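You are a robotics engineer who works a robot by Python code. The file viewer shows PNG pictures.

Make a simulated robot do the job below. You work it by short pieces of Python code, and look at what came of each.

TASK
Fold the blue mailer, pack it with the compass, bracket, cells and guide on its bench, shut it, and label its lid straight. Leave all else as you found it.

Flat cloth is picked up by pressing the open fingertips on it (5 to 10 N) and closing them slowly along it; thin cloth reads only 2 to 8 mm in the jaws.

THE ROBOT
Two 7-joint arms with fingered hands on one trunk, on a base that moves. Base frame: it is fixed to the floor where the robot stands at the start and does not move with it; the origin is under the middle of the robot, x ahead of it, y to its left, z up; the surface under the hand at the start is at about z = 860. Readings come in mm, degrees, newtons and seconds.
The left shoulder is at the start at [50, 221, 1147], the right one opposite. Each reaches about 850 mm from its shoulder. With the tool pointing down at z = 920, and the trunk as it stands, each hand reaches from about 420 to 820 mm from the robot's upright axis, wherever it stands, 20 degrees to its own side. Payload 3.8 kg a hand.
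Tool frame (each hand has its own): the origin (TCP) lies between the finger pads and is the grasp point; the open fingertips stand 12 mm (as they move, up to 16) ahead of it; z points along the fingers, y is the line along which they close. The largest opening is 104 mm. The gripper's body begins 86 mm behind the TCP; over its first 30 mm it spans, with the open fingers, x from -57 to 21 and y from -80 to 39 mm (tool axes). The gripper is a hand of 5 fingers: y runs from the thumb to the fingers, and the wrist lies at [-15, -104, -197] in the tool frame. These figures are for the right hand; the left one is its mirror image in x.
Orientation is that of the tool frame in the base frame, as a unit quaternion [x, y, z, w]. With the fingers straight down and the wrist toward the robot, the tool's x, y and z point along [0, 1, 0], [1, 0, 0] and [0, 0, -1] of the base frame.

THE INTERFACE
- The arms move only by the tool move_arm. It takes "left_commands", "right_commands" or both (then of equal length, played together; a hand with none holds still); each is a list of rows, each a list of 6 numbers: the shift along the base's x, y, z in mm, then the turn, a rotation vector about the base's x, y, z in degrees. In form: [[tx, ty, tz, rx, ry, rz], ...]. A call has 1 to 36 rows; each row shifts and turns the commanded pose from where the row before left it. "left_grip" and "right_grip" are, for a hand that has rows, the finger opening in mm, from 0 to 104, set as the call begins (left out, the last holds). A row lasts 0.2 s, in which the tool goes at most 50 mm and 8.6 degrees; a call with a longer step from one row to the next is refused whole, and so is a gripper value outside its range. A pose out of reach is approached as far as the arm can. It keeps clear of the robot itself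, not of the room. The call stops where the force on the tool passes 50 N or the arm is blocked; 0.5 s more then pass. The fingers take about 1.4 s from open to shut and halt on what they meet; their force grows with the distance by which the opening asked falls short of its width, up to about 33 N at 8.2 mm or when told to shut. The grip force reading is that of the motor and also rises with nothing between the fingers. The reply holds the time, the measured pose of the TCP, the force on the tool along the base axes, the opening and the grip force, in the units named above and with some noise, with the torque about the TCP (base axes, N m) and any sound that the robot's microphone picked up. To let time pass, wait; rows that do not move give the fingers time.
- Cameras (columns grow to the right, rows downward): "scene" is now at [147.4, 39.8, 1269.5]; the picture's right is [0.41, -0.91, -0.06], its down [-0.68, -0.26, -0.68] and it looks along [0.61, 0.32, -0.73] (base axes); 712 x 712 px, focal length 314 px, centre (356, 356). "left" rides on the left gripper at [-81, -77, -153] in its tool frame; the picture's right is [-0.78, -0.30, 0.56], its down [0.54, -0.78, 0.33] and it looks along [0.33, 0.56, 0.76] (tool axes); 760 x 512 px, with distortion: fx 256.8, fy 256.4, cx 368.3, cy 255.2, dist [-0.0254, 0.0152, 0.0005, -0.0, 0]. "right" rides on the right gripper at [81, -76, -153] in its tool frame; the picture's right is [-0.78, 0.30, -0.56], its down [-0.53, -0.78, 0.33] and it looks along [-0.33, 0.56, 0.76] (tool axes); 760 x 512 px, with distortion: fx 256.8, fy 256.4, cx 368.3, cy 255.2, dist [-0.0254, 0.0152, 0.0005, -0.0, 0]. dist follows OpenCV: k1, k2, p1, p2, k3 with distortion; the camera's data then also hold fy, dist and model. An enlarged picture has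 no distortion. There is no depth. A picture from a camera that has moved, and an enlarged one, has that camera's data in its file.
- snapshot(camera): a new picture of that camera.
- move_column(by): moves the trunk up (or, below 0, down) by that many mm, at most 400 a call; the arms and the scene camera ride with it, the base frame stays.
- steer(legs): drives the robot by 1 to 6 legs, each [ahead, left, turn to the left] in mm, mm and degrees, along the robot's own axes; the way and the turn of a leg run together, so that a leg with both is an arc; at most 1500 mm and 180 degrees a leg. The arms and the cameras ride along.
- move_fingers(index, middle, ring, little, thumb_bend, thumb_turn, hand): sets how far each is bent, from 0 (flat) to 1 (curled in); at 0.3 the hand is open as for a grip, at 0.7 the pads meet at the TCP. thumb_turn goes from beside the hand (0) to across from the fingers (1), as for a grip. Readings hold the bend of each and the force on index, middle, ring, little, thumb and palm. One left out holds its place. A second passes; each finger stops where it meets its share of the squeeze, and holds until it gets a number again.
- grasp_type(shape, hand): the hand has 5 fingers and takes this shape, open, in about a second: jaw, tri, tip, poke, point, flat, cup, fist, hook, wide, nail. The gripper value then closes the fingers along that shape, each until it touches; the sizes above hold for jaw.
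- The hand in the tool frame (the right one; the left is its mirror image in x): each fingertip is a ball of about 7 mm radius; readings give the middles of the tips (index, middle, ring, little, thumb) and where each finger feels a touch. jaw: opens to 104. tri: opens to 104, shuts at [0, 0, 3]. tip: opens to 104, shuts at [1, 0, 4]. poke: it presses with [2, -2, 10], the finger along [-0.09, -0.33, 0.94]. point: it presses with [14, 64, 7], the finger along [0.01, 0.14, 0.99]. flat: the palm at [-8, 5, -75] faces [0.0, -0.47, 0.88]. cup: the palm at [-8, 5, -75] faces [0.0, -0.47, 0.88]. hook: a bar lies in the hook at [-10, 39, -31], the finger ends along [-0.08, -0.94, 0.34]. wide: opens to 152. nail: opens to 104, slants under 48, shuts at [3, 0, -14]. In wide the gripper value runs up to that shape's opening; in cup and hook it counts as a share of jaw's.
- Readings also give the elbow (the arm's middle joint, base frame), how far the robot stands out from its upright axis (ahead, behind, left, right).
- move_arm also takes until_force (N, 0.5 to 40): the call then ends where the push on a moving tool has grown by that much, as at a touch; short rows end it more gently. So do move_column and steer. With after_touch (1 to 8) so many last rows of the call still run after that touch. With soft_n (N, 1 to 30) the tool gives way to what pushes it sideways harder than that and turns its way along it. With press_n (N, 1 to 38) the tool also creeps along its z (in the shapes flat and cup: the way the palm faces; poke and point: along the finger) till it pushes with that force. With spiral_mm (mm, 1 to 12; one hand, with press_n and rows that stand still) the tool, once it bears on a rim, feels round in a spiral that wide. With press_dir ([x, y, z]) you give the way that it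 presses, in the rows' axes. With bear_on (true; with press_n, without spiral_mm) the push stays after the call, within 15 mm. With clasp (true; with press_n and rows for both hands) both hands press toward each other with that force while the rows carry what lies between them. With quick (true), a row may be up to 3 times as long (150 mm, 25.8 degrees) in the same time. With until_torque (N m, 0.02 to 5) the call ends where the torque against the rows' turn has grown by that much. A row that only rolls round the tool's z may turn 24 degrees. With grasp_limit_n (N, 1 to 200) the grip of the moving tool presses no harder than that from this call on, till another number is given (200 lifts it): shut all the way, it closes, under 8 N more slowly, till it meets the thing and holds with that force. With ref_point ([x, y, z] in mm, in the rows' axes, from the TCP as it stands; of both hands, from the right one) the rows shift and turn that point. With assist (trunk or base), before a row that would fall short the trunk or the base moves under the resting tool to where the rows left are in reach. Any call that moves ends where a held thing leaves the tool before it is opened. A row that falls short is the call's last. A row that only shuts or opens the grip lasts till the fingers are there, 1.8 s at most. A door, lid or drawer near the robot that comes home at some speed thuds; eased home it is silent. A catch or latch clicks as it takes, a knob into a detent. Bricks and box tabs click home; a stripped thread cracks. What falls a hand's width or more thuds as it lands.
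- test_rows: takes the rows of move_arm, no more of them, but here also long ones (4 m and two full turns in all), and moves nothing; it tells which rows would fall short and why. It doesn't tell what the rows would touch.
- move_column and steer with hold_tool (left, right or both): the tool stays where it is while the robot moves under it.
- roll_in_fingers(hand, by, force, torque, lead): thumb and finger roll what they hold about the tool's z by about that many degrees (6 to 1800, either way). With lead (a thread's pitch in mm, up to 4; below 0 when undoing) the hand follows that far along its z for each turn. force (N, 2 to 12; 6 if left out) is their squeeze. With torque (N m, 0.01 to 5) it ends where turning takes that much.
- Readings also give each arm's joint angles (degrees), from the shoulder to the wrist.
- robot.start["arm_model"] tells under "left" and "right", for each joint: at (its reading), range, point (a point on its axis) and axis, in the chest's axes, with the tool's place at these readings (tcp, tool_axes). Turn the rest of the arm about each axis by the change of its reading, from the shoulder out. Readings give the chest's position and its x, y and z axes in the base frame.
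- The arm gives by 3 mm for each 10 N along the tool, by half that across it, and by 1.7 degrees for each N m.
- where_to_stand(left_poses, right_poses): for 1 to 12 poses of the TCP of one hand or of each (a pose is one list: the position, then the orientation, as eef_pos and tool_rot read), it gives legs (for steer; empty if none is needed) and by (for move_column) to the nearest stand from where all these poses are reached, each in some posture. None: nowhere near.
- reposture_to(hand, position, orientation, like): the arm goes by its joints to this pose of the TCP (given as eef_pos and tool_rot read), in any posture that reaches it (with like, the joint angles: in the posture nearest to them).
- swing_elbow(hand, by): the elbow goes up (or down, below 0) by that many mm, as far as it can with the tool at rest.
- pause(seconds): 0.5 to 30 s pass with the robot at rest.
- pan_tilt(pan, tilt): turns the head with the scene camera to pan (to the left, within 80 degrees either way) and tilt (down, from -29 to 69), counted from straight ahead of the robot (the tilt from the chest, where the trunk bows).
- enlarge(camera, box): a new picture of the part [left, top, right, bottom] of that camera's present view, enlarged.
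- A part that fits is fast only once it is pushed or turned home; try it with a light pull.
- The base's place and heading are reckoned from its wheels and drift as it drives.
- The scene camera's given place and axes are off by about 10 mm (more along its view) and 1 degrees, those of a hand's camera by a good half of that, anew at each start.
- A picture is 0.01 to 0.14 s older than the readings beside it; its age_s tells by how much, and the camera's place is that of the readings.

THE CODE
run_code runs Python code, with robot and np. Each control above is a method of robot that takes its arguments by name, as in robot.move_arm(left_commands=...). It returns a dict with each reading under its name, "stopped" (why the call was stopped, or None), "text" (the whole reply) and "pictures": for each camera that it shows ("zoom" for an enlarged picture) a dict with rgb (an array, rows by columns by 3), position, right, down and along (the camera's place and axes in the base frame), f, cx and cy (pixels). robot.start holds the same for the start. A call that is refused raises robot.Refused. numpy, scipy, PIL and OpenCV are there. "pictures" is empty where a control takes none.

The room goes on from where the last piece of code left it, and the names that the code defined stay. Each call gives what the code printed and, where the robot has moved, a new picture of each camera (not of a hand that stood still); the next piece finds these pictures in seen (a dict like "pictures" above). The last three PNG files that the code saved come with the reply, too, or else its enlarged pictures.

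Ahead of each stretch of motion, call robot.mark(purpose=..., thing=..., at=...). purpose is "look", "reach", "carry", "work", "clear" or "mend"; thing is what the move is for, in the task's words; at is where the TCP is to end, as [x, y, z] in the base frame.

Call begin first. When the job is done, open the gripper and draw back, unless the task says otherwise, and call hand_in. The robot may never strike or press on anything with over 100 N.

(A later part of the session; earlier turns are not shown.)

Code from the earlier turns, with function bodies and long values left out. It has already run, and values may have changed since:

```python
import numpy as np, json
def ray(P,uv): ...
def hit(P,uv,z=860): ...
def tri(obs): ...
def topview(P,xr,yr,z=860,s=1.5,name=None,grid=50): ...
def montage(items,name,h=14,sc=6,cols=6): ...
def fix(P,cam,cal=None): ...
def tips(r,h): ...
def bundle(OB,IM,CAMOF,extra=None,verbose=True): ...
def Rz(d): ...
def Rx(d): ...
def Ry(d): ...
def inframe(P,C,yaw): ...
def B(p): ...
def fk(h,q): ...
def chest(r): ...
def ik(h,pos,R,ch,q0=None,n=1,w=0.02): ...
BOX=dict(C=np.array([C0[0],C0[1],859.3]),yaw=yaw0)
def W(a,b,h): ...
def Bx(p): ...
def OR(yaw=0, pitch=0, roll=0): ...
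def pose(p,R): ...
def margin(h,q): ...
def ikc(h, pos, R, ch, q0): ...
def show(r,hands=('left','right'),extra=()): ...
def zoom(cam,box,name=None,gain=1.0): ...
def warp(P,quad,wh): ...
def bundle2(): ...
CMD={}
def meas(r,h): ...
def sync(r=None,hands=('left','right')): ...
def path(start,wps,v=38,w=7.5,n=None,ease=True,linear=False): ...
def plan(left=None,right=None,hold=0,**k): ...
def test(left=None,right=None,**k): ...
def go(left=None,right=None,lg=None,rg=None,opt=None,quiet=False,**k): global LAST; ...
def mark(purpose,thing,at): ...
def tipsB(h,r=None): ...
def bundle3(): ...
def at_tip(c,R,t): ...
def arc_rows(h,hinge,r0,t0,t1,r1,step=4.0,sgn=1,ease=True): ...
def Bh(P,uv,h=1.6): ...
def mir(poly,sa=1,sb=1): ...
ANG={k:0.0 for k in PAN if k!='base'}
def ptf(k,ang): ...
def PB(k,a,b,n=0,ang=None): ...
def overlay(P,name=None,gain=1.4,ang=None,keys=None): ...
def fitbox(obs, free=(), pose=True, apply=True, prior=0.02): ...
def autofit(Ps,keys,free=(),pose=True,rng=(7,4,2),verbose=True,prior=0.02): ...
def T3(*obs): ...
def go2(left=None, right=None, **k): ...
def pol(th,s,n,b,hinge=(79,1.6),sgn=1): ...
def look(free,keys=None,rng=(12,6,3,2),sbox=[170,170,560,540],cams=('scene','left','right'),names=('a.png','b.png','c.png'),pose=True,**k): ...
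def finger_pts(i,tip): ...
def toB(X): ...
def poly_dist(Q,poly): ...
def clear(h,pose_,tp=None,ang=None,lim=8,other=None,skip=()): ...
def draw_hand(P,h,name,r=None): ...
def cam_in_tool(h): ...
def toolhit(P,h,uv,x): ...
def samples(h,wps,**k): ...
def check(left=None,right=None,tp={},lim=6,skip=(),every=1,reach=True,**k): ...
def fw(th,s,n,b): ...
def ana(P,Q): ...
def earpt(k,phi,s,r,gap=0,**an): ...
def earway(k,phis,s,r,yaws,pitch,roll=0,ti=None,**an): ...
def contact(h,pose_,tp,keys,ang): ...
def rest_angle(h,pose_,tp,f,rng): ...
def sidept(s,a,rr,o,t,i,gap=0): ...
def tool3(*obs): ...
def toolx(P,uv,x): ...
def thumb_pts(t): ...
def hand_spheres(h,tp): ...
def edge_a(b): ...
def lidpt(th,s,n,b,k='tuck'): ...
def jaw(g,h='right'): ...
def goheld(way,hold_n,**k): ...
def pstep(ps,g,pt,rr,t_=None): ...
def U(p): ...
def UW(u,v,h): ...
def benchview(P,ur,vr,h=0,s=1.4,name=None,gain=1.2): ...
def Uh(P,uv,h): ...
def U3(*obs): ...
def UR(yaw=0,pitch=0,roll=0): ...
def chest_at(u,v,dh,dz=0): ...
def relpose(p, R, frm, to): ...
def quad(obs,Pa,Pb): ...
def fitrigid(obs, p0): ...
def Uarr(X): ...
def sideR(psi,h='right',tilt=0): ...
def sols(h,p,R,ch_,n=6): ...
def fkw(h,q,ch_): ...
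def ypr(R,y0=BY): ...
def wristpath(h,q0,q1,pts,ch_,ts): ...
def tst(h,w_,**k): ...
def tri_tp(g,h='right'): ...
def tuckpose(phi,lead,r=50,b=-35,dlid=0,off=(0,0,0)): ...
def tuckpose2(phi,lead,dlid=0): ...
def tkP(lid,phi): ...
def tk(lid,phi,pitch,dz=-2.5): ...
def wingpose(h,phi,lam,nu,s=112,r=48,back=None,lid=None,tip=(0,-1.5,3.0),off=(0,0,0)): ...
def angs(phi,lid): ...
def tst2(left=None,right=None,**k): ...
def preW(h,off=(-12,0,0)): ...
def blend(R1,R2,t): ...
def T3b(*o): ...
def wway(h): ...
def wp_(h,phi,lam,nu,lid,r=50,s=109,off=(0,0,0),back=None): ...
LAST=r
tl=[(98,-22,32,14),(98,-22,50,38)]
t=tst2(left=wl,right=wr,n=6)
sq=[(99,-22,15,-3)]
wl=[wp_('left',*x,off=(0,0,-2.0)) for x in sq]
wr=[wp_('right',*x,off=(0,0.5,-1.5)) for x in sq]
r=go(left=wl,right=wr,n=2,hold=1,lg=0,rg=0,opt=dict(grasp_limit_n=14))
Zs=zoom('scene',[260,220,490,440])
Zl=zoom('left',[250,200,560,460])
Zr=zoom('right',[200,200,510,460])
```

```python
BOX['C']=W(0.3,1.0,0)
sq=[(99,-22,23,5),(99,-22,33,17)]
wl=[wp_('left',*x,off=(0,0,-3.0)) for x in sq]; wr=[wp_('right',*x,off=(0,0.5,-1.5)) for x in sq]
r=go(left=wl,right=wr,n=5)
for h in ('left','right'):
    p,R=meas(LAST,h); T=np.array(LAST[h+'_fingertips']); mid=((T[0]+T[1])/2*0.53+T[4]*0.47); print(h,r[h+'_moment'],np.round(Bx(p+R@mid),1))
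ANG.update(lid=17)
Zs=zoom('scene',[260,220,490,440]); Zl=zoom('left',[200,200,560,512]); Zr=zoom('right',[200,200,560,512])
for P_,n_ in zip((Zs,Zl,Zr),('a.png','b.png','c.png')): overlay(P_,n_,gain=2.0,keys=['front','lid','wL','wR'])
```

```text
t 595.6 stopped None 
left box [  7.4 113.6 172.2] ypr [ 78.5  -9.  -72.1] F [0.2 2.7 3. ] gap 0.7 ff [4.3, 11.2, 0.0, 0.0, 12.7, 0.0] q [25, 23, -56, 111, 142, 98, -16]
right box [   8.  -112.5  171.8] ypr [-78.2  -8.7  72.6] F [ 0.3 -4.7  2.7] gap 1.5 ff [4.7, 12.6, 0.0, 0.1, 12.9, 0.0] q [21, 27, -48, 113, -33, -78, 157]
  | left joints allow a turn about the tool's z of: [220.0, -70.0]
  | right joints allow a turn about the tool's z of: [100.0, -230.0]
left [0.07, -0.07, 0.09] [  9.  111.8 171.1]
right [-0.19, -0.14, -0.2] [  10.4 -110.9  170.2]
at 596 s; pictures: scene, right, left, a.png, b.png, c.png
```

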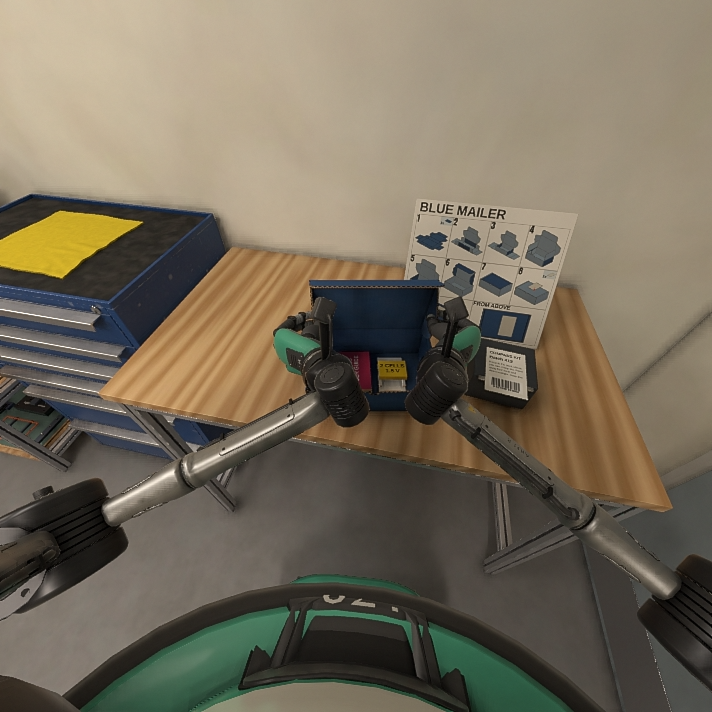

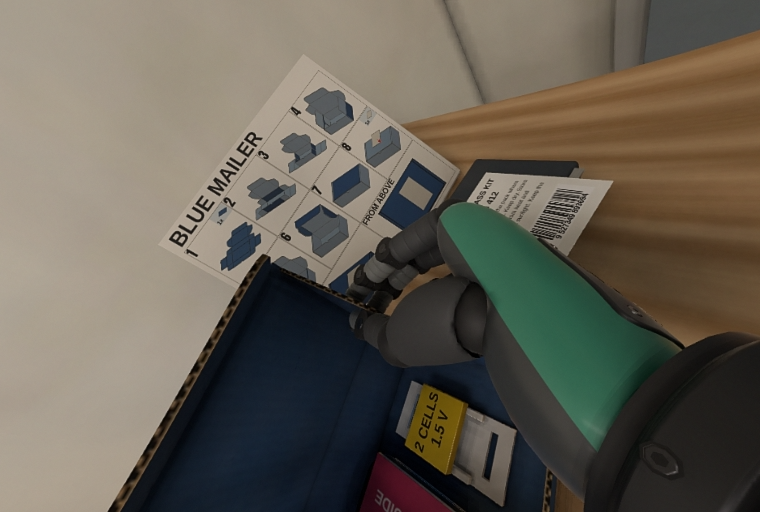

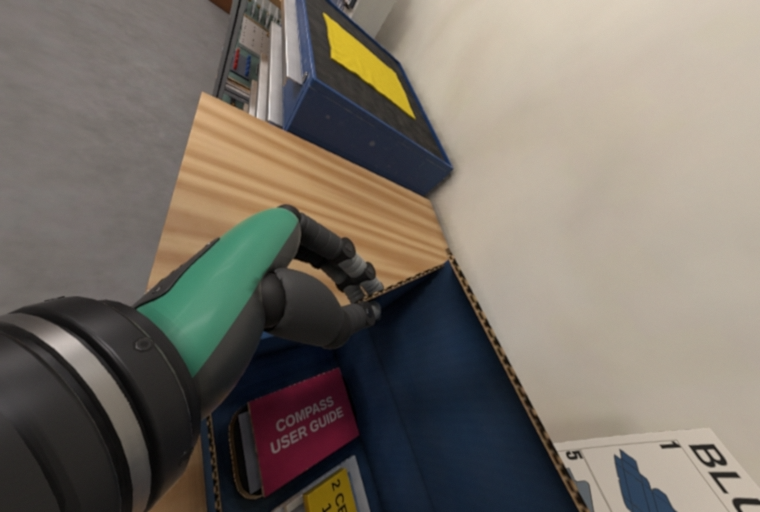

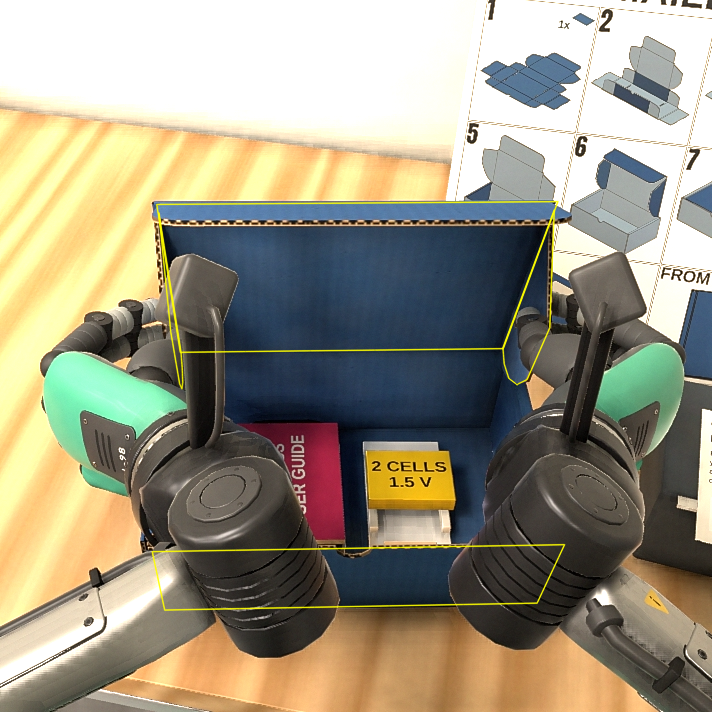

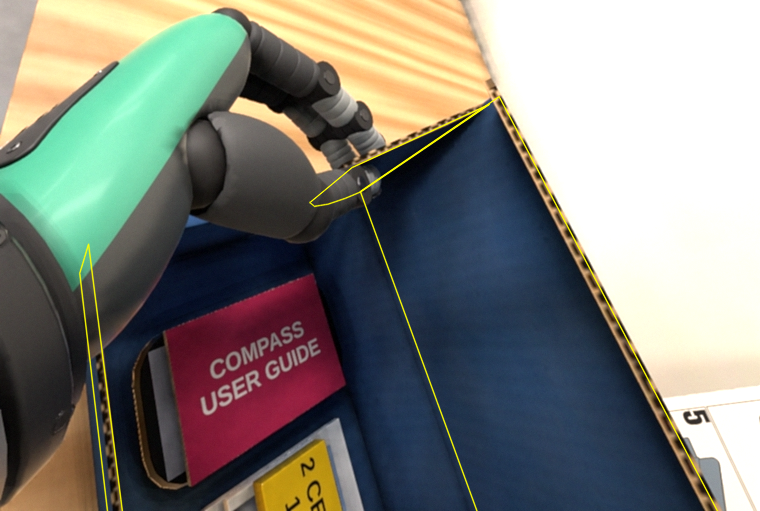

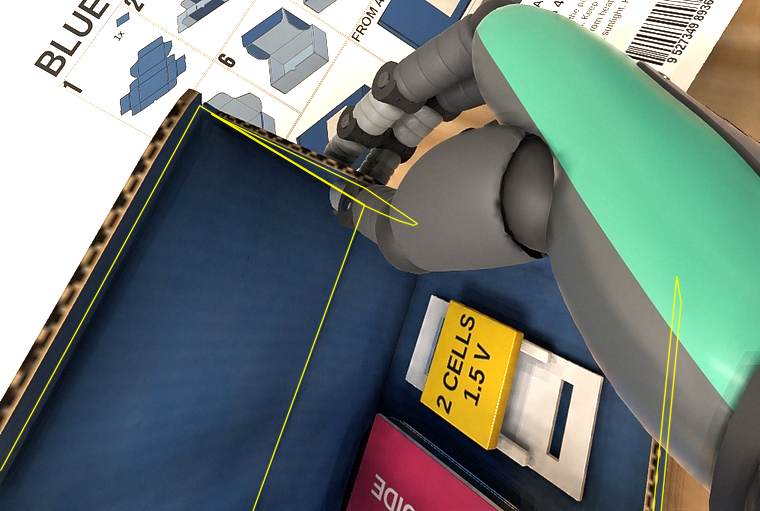

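```python
Z=zoom('scene',[405,310,455,360],'b.png',2.6)
sq=[(99,-22,44,28),(99,-22,55,40)]
wl=[wp_('left',*x,off=(0,-0.7,-2.5)) for x in sq]; wr=[wp_('right',*x,off=(0,0.5,-1.5)) for x in sq]
tpR=np.array(LAST['right_fingertips']); tpL=np.array(LAST['left_fingertips'])
a_=dict(ANG); a_['lid']=40
print(clear('right',wr[-1],tpR,ang=a_,lim=12,other=(wl[-1],tpL)),clear('left',wl[-1],tpL,ang=a_,lim=12))
t=tst2(left=wl,right=wr,n=5); print(t)
```

```text
['wR:idxT -4', 'wR:midT -4', 'wR:thT -0'] ['wL:midT -5', 'wL:idxT -4', 'wL:thT -0']
(5, 'OK')
at 596 s; pictures: scene, b.png
```

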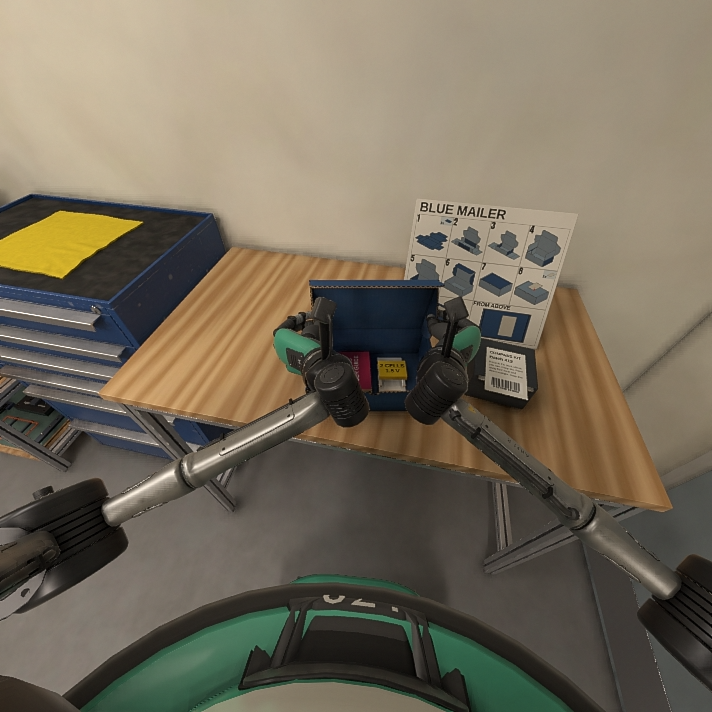

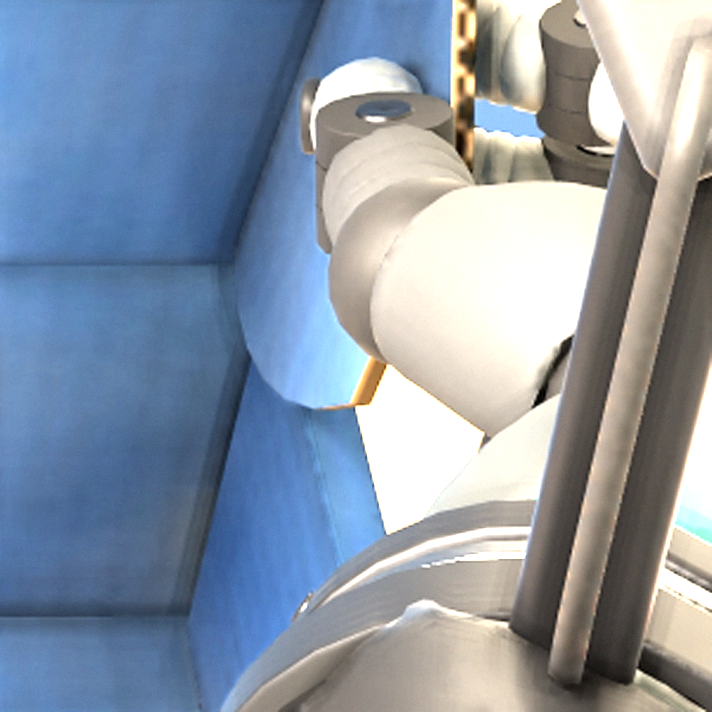

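```python
r=go(left=wl,right=wr,n=5)
for h in ('left','right'):
    p,R=meas(LAST,h); T=np.array(LAST[h+'_fingertips']); mid=((T[0]+T[1])/2*0.53+T[4]*0.47); print(h,r[h+'_moment'],np.round(Bx(p+R@mid),1))
ANG.update(lid=40)
Zs=zoom('scene',[260,240,490,460]); overlay(Zs,'a.png',gain=2.0,keys=['front','lid','wL','wR','tuck'])
Z=zoom('scene',[400,320,460,380],'b.png',2.6); Z=zoom('scene',[285,315,345,375],'c.png',2.6)
```

```text
t 597.2 stopped None 
left box [-24.9 113.3 136.5] ypr [ 76.5 -11.5 -74.3] F [-0.7  1.5 -1.1] gap 1.7 ff [3.2, 12.5, 0.0, 0.0, 12.8, 0.0] q [16, 24, -56, 113, 135, 93, -10]
right box [ -23.  -112.1  136.7] ypr [-76.5 -11.1  74.5] F [-0.8 -2.6  6.3] gap 2.1 ff [3.3, 12.6, 0.0, 0.1, 13.8, 0.1] q [8, 25, -42, 115, -41, -69, 159]
  | left joints allow a turn about the tool's z of: [190.0, -60.0]
  | right joints allow a turn about the tool's z of: [110.0, -360.0]
left [0.09, 0.03, 0.19] [-23.2 111.5 136.5]
right [-0.17, -0.09, -0.19] [ -20.6 -109.7  135.2]
at 597 s; pictures: scene, right, left, a.png, b.png, c.png
```

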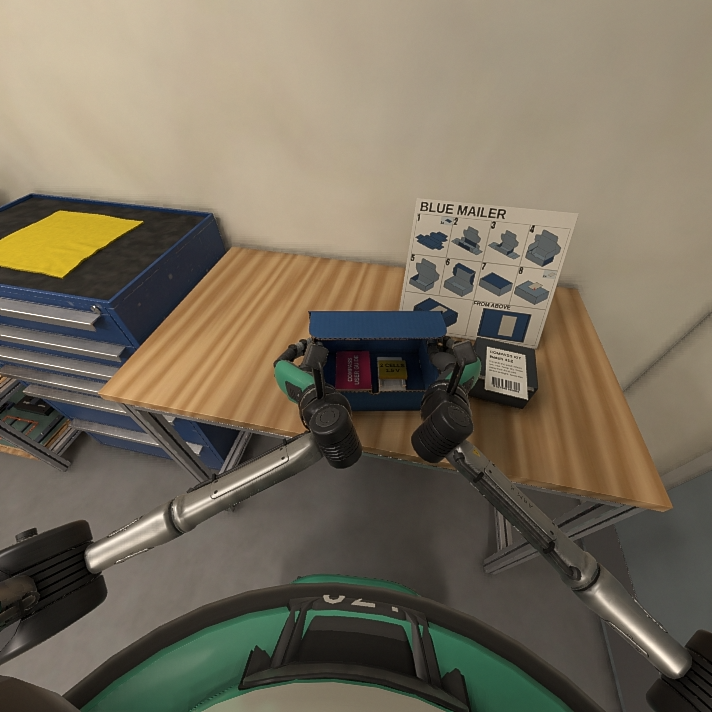

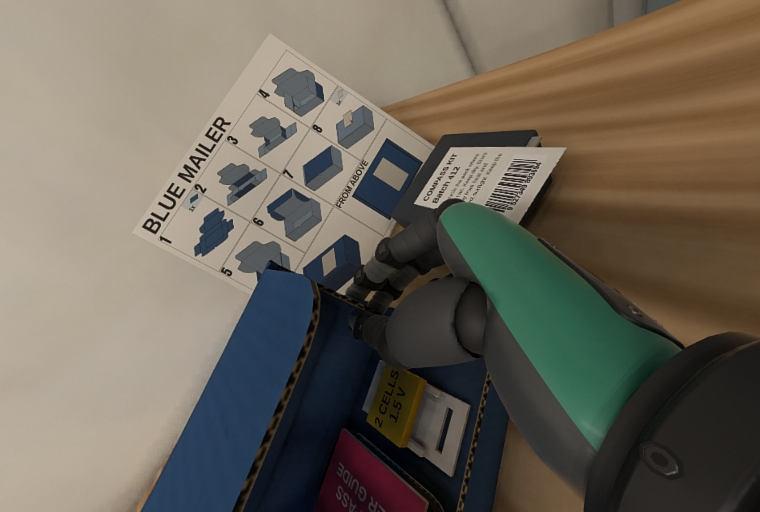

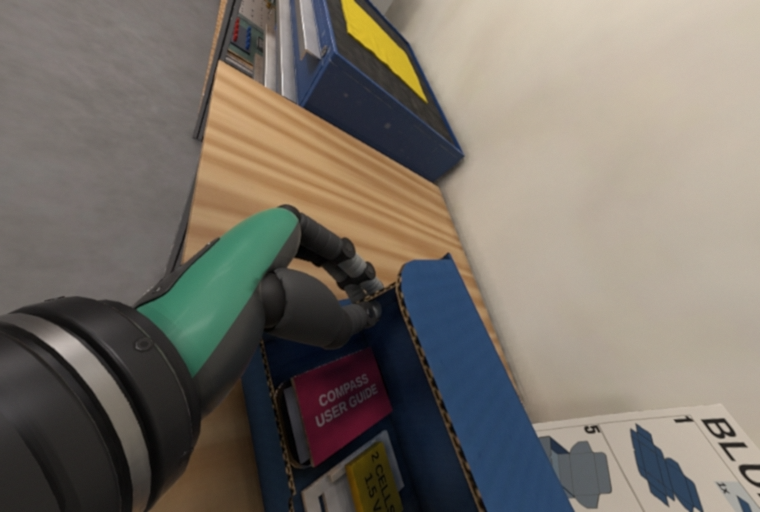

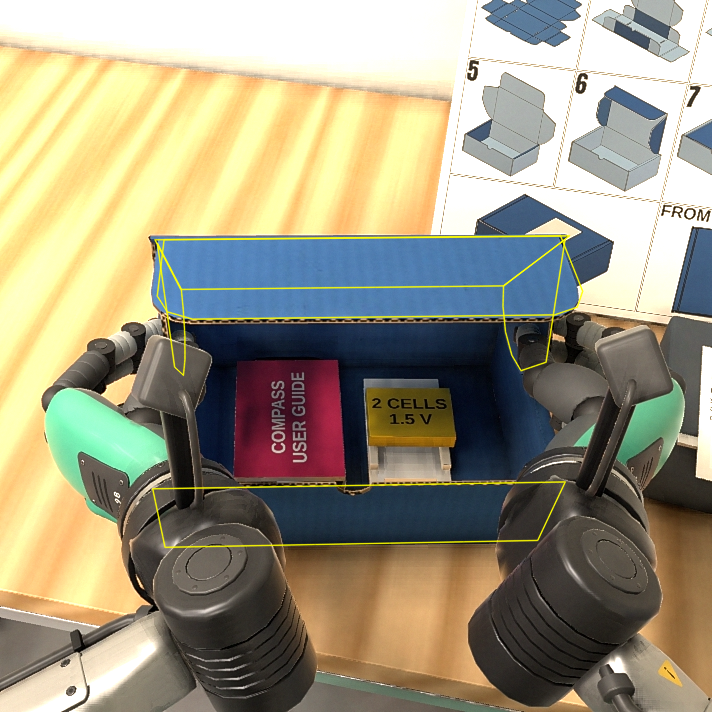

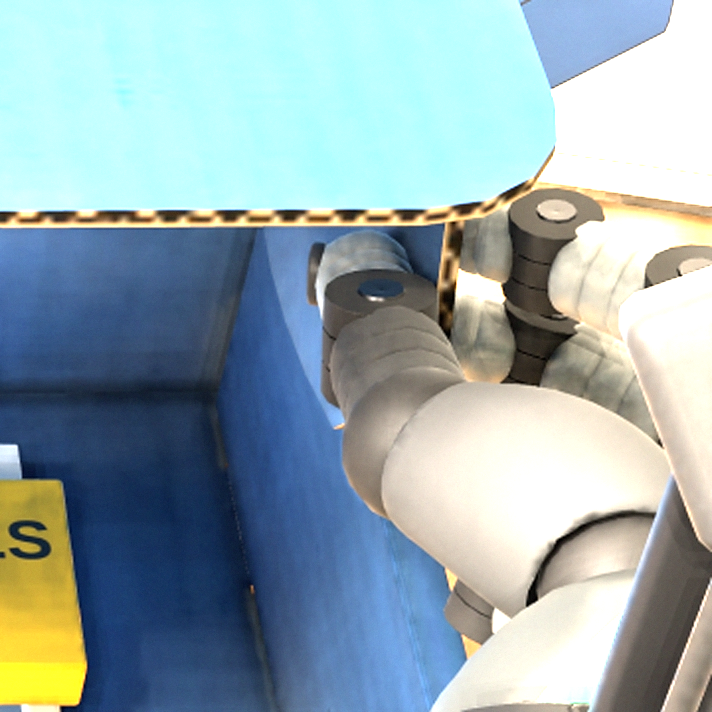

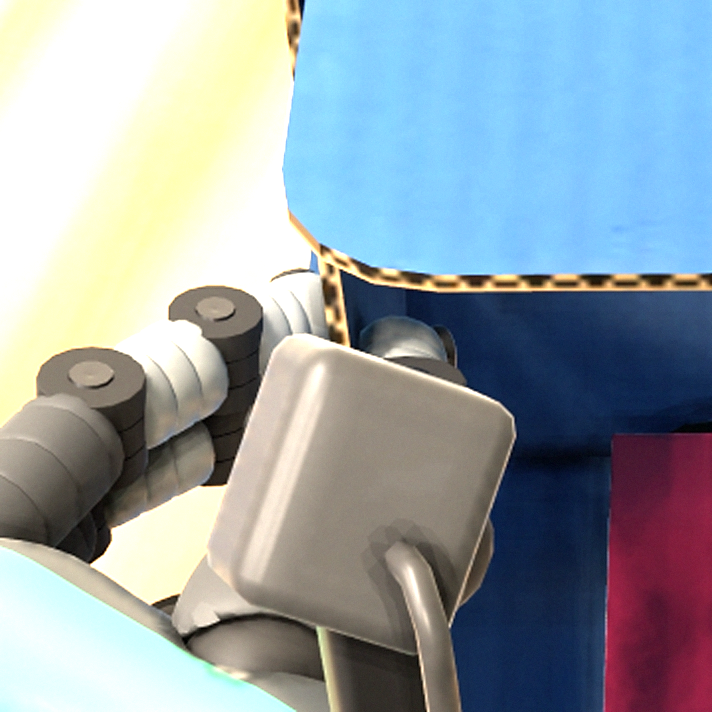

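```python
def corner(alpha,phi,g=50,sf=17,b=0,gapf=0,rt=None,ang=None):
    # right hand: index+middle on the lid's top sf behind the tuck crease, thumb on the tuck's outer face
    a=dict(ang or ANG); a['lid']=180-alpha-a['back']; a['tuck']=phi
    F=PB('lid',310-sf,b,-1.6-6.5-gapf,a); tp=tri_tp(g); f=(tp[0]+tp[1])/2; th=tp[4]; D=np.linalg.norm((f-th)[1:])
    rs=np.linspace(5,75,281); T=np.array([PB('tuck',310+x,b,-1.6-8,a) for x in rs]); i=np.argmin(np.abs(np.linalg.norm(T-F,axis=1)-D))
    v=F-T[i]; pitch=np.degrees(np.arctan2(v[2],v[0]))+np.degrees(np.arctan2((f-th)[2],(f-th)[1]))
    return at_tip(F,OR(0,pitch,0),f*[0,1,1]),rs[i],pitch,T[i],PB('tuck',379,b,-0.8,a)
for al,ph in ((63,48),(50,65),(40,85),(32,98),(26,99),(20,97)):
    P_,r_,pi_,T_,tip_=corner(al,ph); a_=dict(ANG); a_.update(lid=180-al-ANG['back'],tuck=ph,wL=88,wR=88)
    print(al,ph,np.round(Bx(P_[0])),'r',r_,'pitch',round(pi_),'thumb',np.round(T_),'tip',np.round(tip_),clear('right',P_,tri_tp(50),ang=a_,lim=8))
stopL=(W(101,55,77),OR(-75,20,0))
a_=dict(ANG); a_.update(lid=28,tuck=48,wL=88,wR=88)
print(clear('left',stopL,tri_tp(4,'left'),ang=a_,lim=10,other=(corner(63,48)[0],tri_tp(50))))
print(sols('left',*stopL,chest(LAST)))
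RL,RR=CMD['left'][1],CMD['right'][1]
hovR=(W(-25,-10,268),OR(5,-8,0))
outL=[(W(-60,122,148),RL),(W(-85,170,160),blend(RL,stopL[1],0.12))]; outR=[(W(-60,-122,148),RR),(W(-90,-168,170),blend(RR,hovR[1],0.1))]
goL=[(W(-20,205,175),blend(RL,stopL[1],0.55)),(W(85,150,165),blend(RL,stopL[1],0.92)),(W(108,65,120),stopL[1]),stopL]
goR=[(W(-85,-160,245),blend(RR,hovR[1],0.45)),(W(-55,-75,278),blend(RR,hovR[1],0.8)),hovR]
print('L',tst2(left=outL+goL)); print('R',tst2(right=outR+goR+[corner(*x)[0] for x in ((63,48),(40,85),(26,99),(20,97))]))
```

```text
63 48 [  3.   0. 223.] r 45.25 pitch -29 thumb [-27.   0. 237.] tip [-52.   0. 234.] ['lid:midT -1', 'lid:idxT -1', 'tuck:thT -0']
50 65 [-29.  -0. 195.] r 46.5 pitch -4 thumb [-62.   0. 194.] tip [-81.   0. 180.] ['lid:midT -1', 'lid:idxT -1', 'tuck:thT -0']
40 85 [-46.  -0. 165.] r 50.0 pitch 22 thumb [-76.   0. 149.] tip [-83.   0. 130.] ['lid:idxT -1', 'lid:midT -1', 'tuck:thT -0', 'HANDS:cam-cam -33']
32 98 [-54.   0. 140.] r 53.0 pitch 42 thumb [-76.   0. 116.] tip [-75.   0.  98.] ['lid:idxT -1', 'lid:midT -1', 'tuck:thT -0', 'HANDS:cam-wrist -48']
26 99 [-59.   0. 125.] r 53.25 pitch 49 thumb [-79.   0.  98.] tip [-75.   0.  81.] ['lid:idxT -1', 'lid:midT -1', 'tuck:thT -0', 'tuck:ring1 8', 'HANDS:cam-wrist -40']
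20 97 [-64.  -0. 111.] r 52.75 pitch 53 thumb [-81.   0.  83.] tip [-76.   0.  65.] ['front:thD -4', 'lid:idxT -1', 'lid:midT -1', 'tuck:thT -0', 'HANDS:cam-wrist -15']
['back:thM -2', 'back:idxT 3', 'lid:thM -2', 'lid:idxT 3', 'wL:thB 9']
[([64, 27, -74, 52, -55, 45, 106], 50), ([50, 18, -38, 52, 90, -59, -69], 41), ([92, 19, -140, 52, -153, -39, -109], 7)]
L (26, 'OK')
R (34, 'OK')
at 597 s; pictures: scene
```

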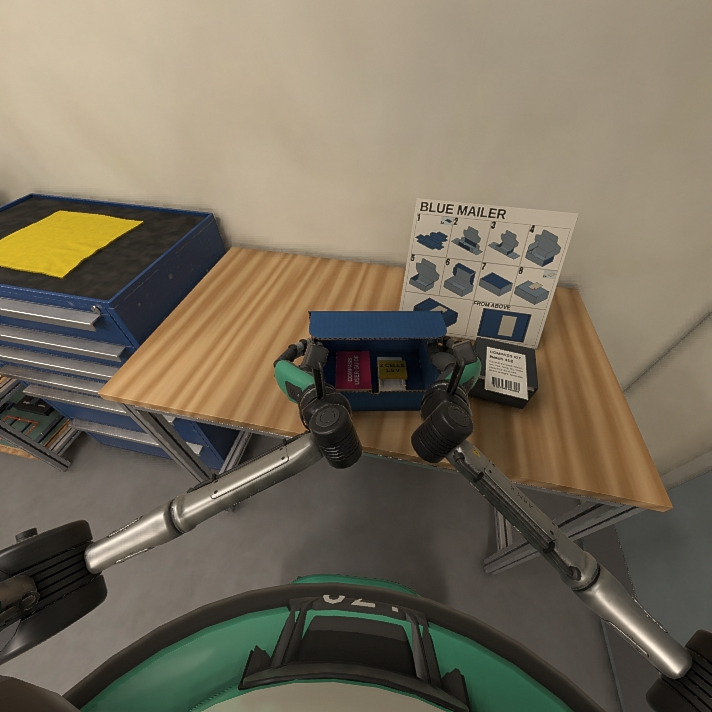

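```python
mark('clear','blue mailer',outR[-1][0])
r=robot.move_arm(left_commands=[[0]*6],right_commands=[[0]*6],left_grip=30,right_grip=30,grasp_limit_n=200); LAST=r; show(r)
r=go2(left=outL,right=outR)
ANG.update(wL=87,wR=87,lid=32,tuck=48)
Ps=look(['back','lid','tuck'],keys=['base','front','lid','tuck','oL','oR'],sbox=[260,230,490,460],names=('a.png','b.png','c.png'))
```

```text
t 599.9 stopped None 
left box [-24.1 111.1 136.8] ypr [ 76.  -11.9 -74.3] F [-0.1  0.5  0.8] gap 31.3 ff [0.0, 0.1, 0.1, 0.1, 0.0, 0.1] q [16, 24, -56, 113, 136, 92, -10]
right box [ -23.3 -113.7  137.9] ypr [-76.9 -10.8  74.5] F [ 0.9 -0.8 -0.2] gap 31.2 ff [0.8, 0.0, 0.0, 0.1, 0.1, 0.0] q [8, 25, -42, 115, -42, -70, 159]
  | left joints allow a turn about the tool's z of: [190.0, -60.0]
  | right joints allow a turn about the tool's z of: [110.0, -240.0]
t 601.6 stopped None 
left box [-84.6 169.6 160.4] ypr [ 62.5   0.3 -74.2] F [ 0.1 -1.1  1. ] gap 31.1 ff [0.0, 0.0, 0.0, 0.0, 0.0, 0.0] q [8, 50, -58, 133, 132, 85, -12]
right box [ -88.6 -166.8  167.7] ypr [-68.5  -6.7  68.2] F [-0.3 -0.3  0. ] gap 29.6 ff [0.0, 0.0, 0.0, 0.1, 0.0, 0.1] q [-7, 45, -29, 135, -27, -65, 149]
  | left joints allow a turn about the tool's z of: [190.0, -50.0]
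  | right joints allow a turn about the tool's z of: [110.0, -160.0]
shift [-0.4  3.7] dyaw 0.43 {'back': 90.5, 'lid': 16.2, 'tuck': 47.2} n [181, 82, 42] med 0.83
at 602 s; pictures: scene, right, left, a.png, b.png, c.png
```

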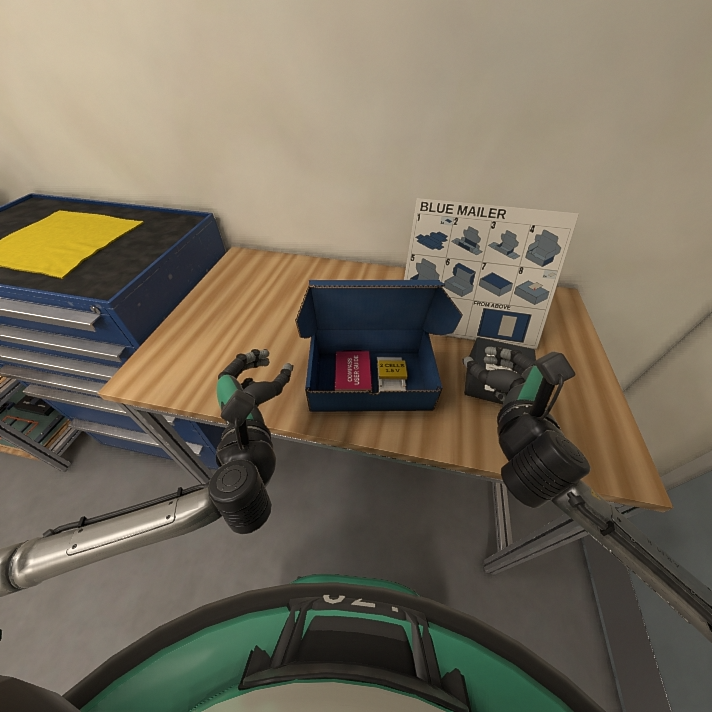

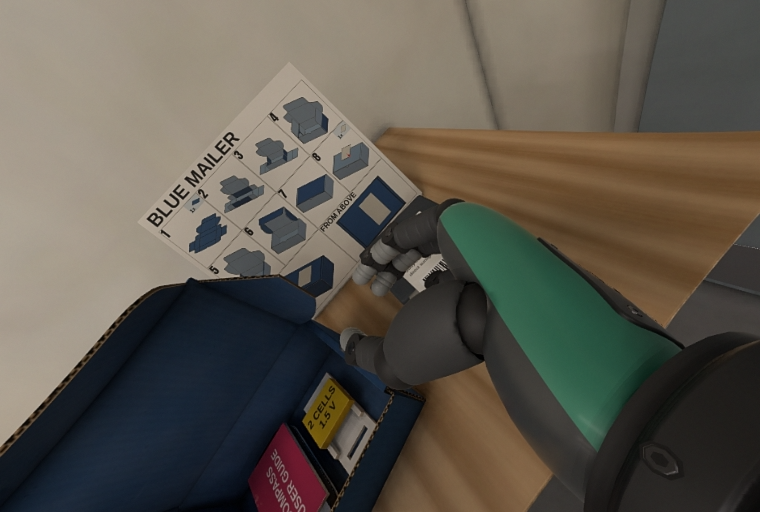

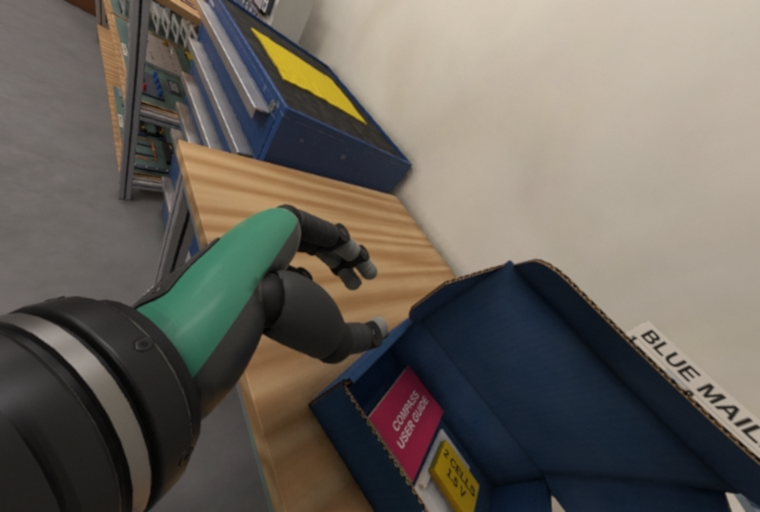

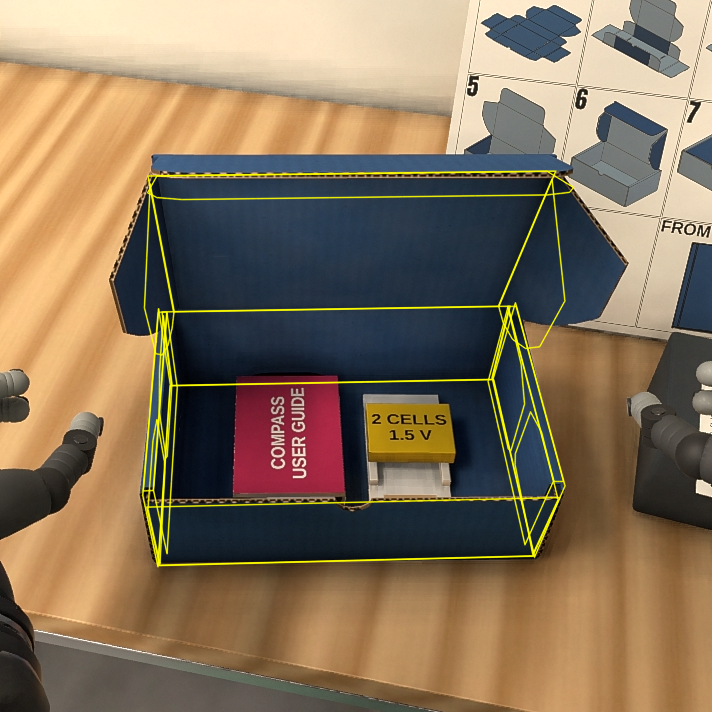

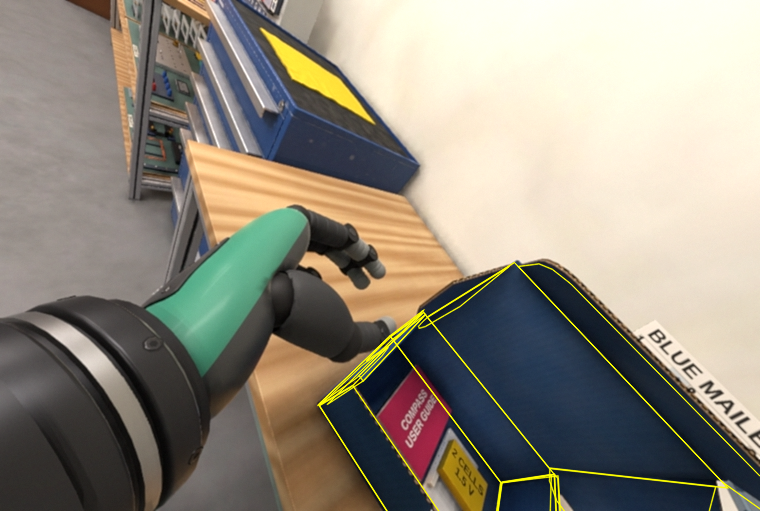

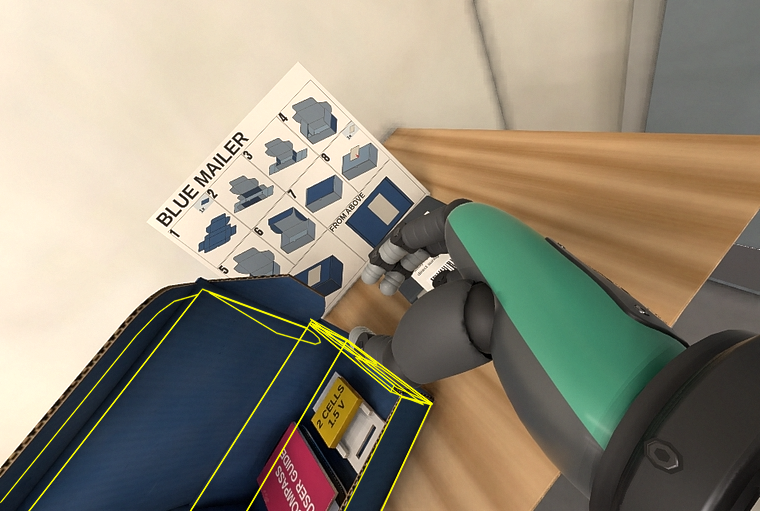

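```python
Zs,Zl,Zr=Ps
BOX['C']=W(0.4,-3.2,0); BOX['yaw']-=0.4
ANG.update(back=87,lid=16,wL=52,wR=50,tuck=47)
obs=[(Zs,(111,279),'wL',281,182.5),(Zs,(627,263),'wR',281,-182.5),(Zs,(152,157),'lid',310,115),(Zs,(558,155),'lid',310,-115),(Zs,(158,566),'base',-79,124),(Zs,(536,557),'base',-79,-124),
(Zl,(515,263),'lid',310,115),(Zl,(452,277),'wL',281,182.5),(Zr,(200,280),'lid',310,-115),(Zr,(294,275),'wR',281,-182.5),(Zs,(166,312),'lid',157,115),(Zs,(505,307),'lid',157,-115)]
fitbox(obs,free=['back','lid','wL','wR'])
autofit(Ps,['base','front','lid','tuck','wL','wR','oL','oR'],free=['back','lid','tuck','wL','wR'],rng=(4,3,2),prior=0.2)
for P_,n_ in zip(Ps,('a.png','b.png','c.png')): overlay(P_,n_,gain=1.8,keys=['front','back','lid','wL','wR','tuck','tL','tR'])
```

```text
shift [-1.  1.] dyaw -0.03 {'back': np.float64(89.8), 'lid': np.float64(12.8), 'wL': np.float64(65.8), 'wR': np.float64(51.6)} res mm [3.7 2.8 1.8 1.2 1.8 0.9 6.3 2.4 2.2 6.6 8.3 1.5]
shift [0.7 1.9] dyaw 0.17 {'back': 90.9, 'lid': 10.4, 'tuck': 52.2, 'wL': 72.7, 'wR': 49.7} n [273, 100, 80] med 0.65
at 602 s; pictures: a.png, b.png, c.png
```

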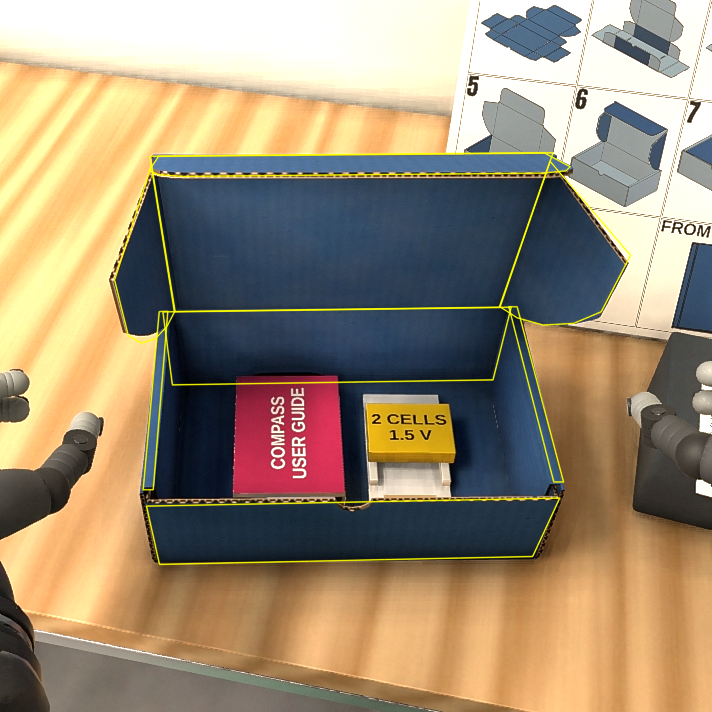

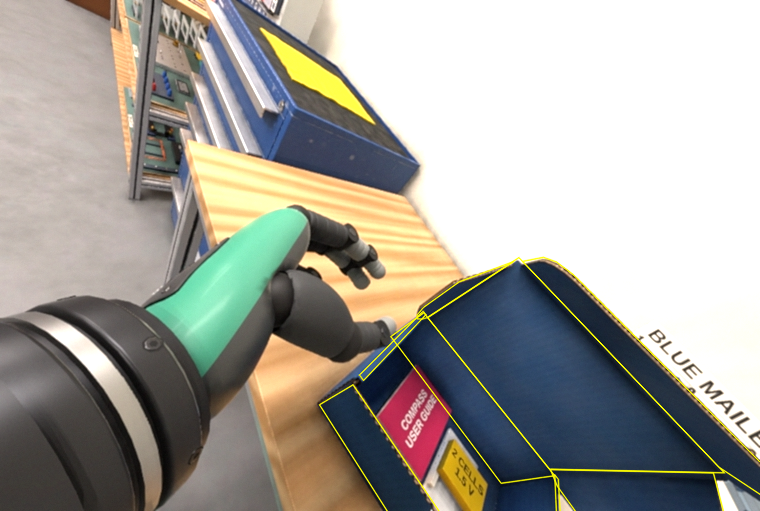

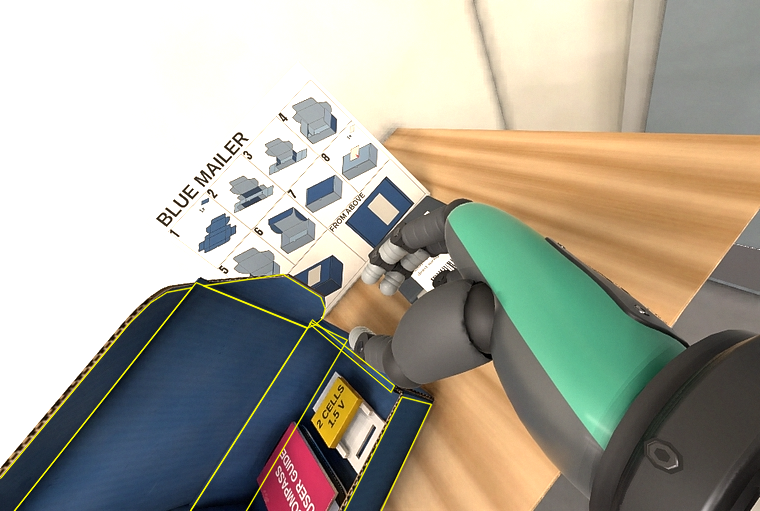

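```python
BOX['C']=W(0,-0.8,0); ANG.update(back=89,lid=12.8,wL=69,wR=50.5,tuck=51)
ld=ANG['lid']
inL=[wp_('left',69,2,28,ld,r=100),wp_('left',69,2,28,ld,r=75),wp_('left',69,2,28,ld)]
inR=[wp_('right',50.5,14,28,ld,r=100),wp_('right',50.5,14,28,ld,r=75),wp_('right',50.5,14,28,ld)]
check(left=inL,right=inR,tp={'right':tri_tp(40),'left':tri_tp(40,'left')},reach=False,lim=7)
sq=[(85,-12,22,3),(99,-22,21,2)]; tl=[(99,-22,33,14),(99,-22,55,39)]
t=tst2(left=inL,right=inR); print(t,tst2(left=inL+[wp_('left',*x) for x in sq+tl],right=inR+[wp_('right',*x) for x in sq+tl]))
if t[1]=='OK':
    mark('mend','blue mailer',inR[-1][0])
    r=go(left=inL,right=inR,lg=40,rg=40,v=30)
    Zs=zoom('scene',[260,230,490,460]); Zl=zoom('left',[200,200,560,512],'b.png',1.8); Zr=zoom('right',[200,200,560,512],'c.png',1.8)
    overlay(Zs,'a.png',gain=1.8,keys=['front','back','lid','wL','wR','tuck'])
```

```text
(5, 'OK') (11, 'OK')
t 603.1 stopped None 
left box [ 10.3 136.3 176.3] ypr [ 71.4   4.7 -73.1] F [ 0.3 -0.4 -0.1] gap 38.8 ff [0.1, 0.1, 0.0, 0.0, 0.1, 0.0] q [22, 31, -55, 115, 135, 89, -23]
right box [  19.3 -152.6  178. ] ypr [-64.3  11.7  73.1] F [-0.6 -0.9  0.4] gap 38.0 ff [0.1, 0.1, 0.0, 0.0, 0.0, 0.0] q [11, 33, -37, 112, -44, -51, 146]
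  | left joints allow a turn about the tool's z of: [360.0, -80.0]
  | right joints allow a turn about the tool's z of: [140.0, -200.0]
at 603 s; pictures: scene, right, left, b.png, c.png, a.png
```

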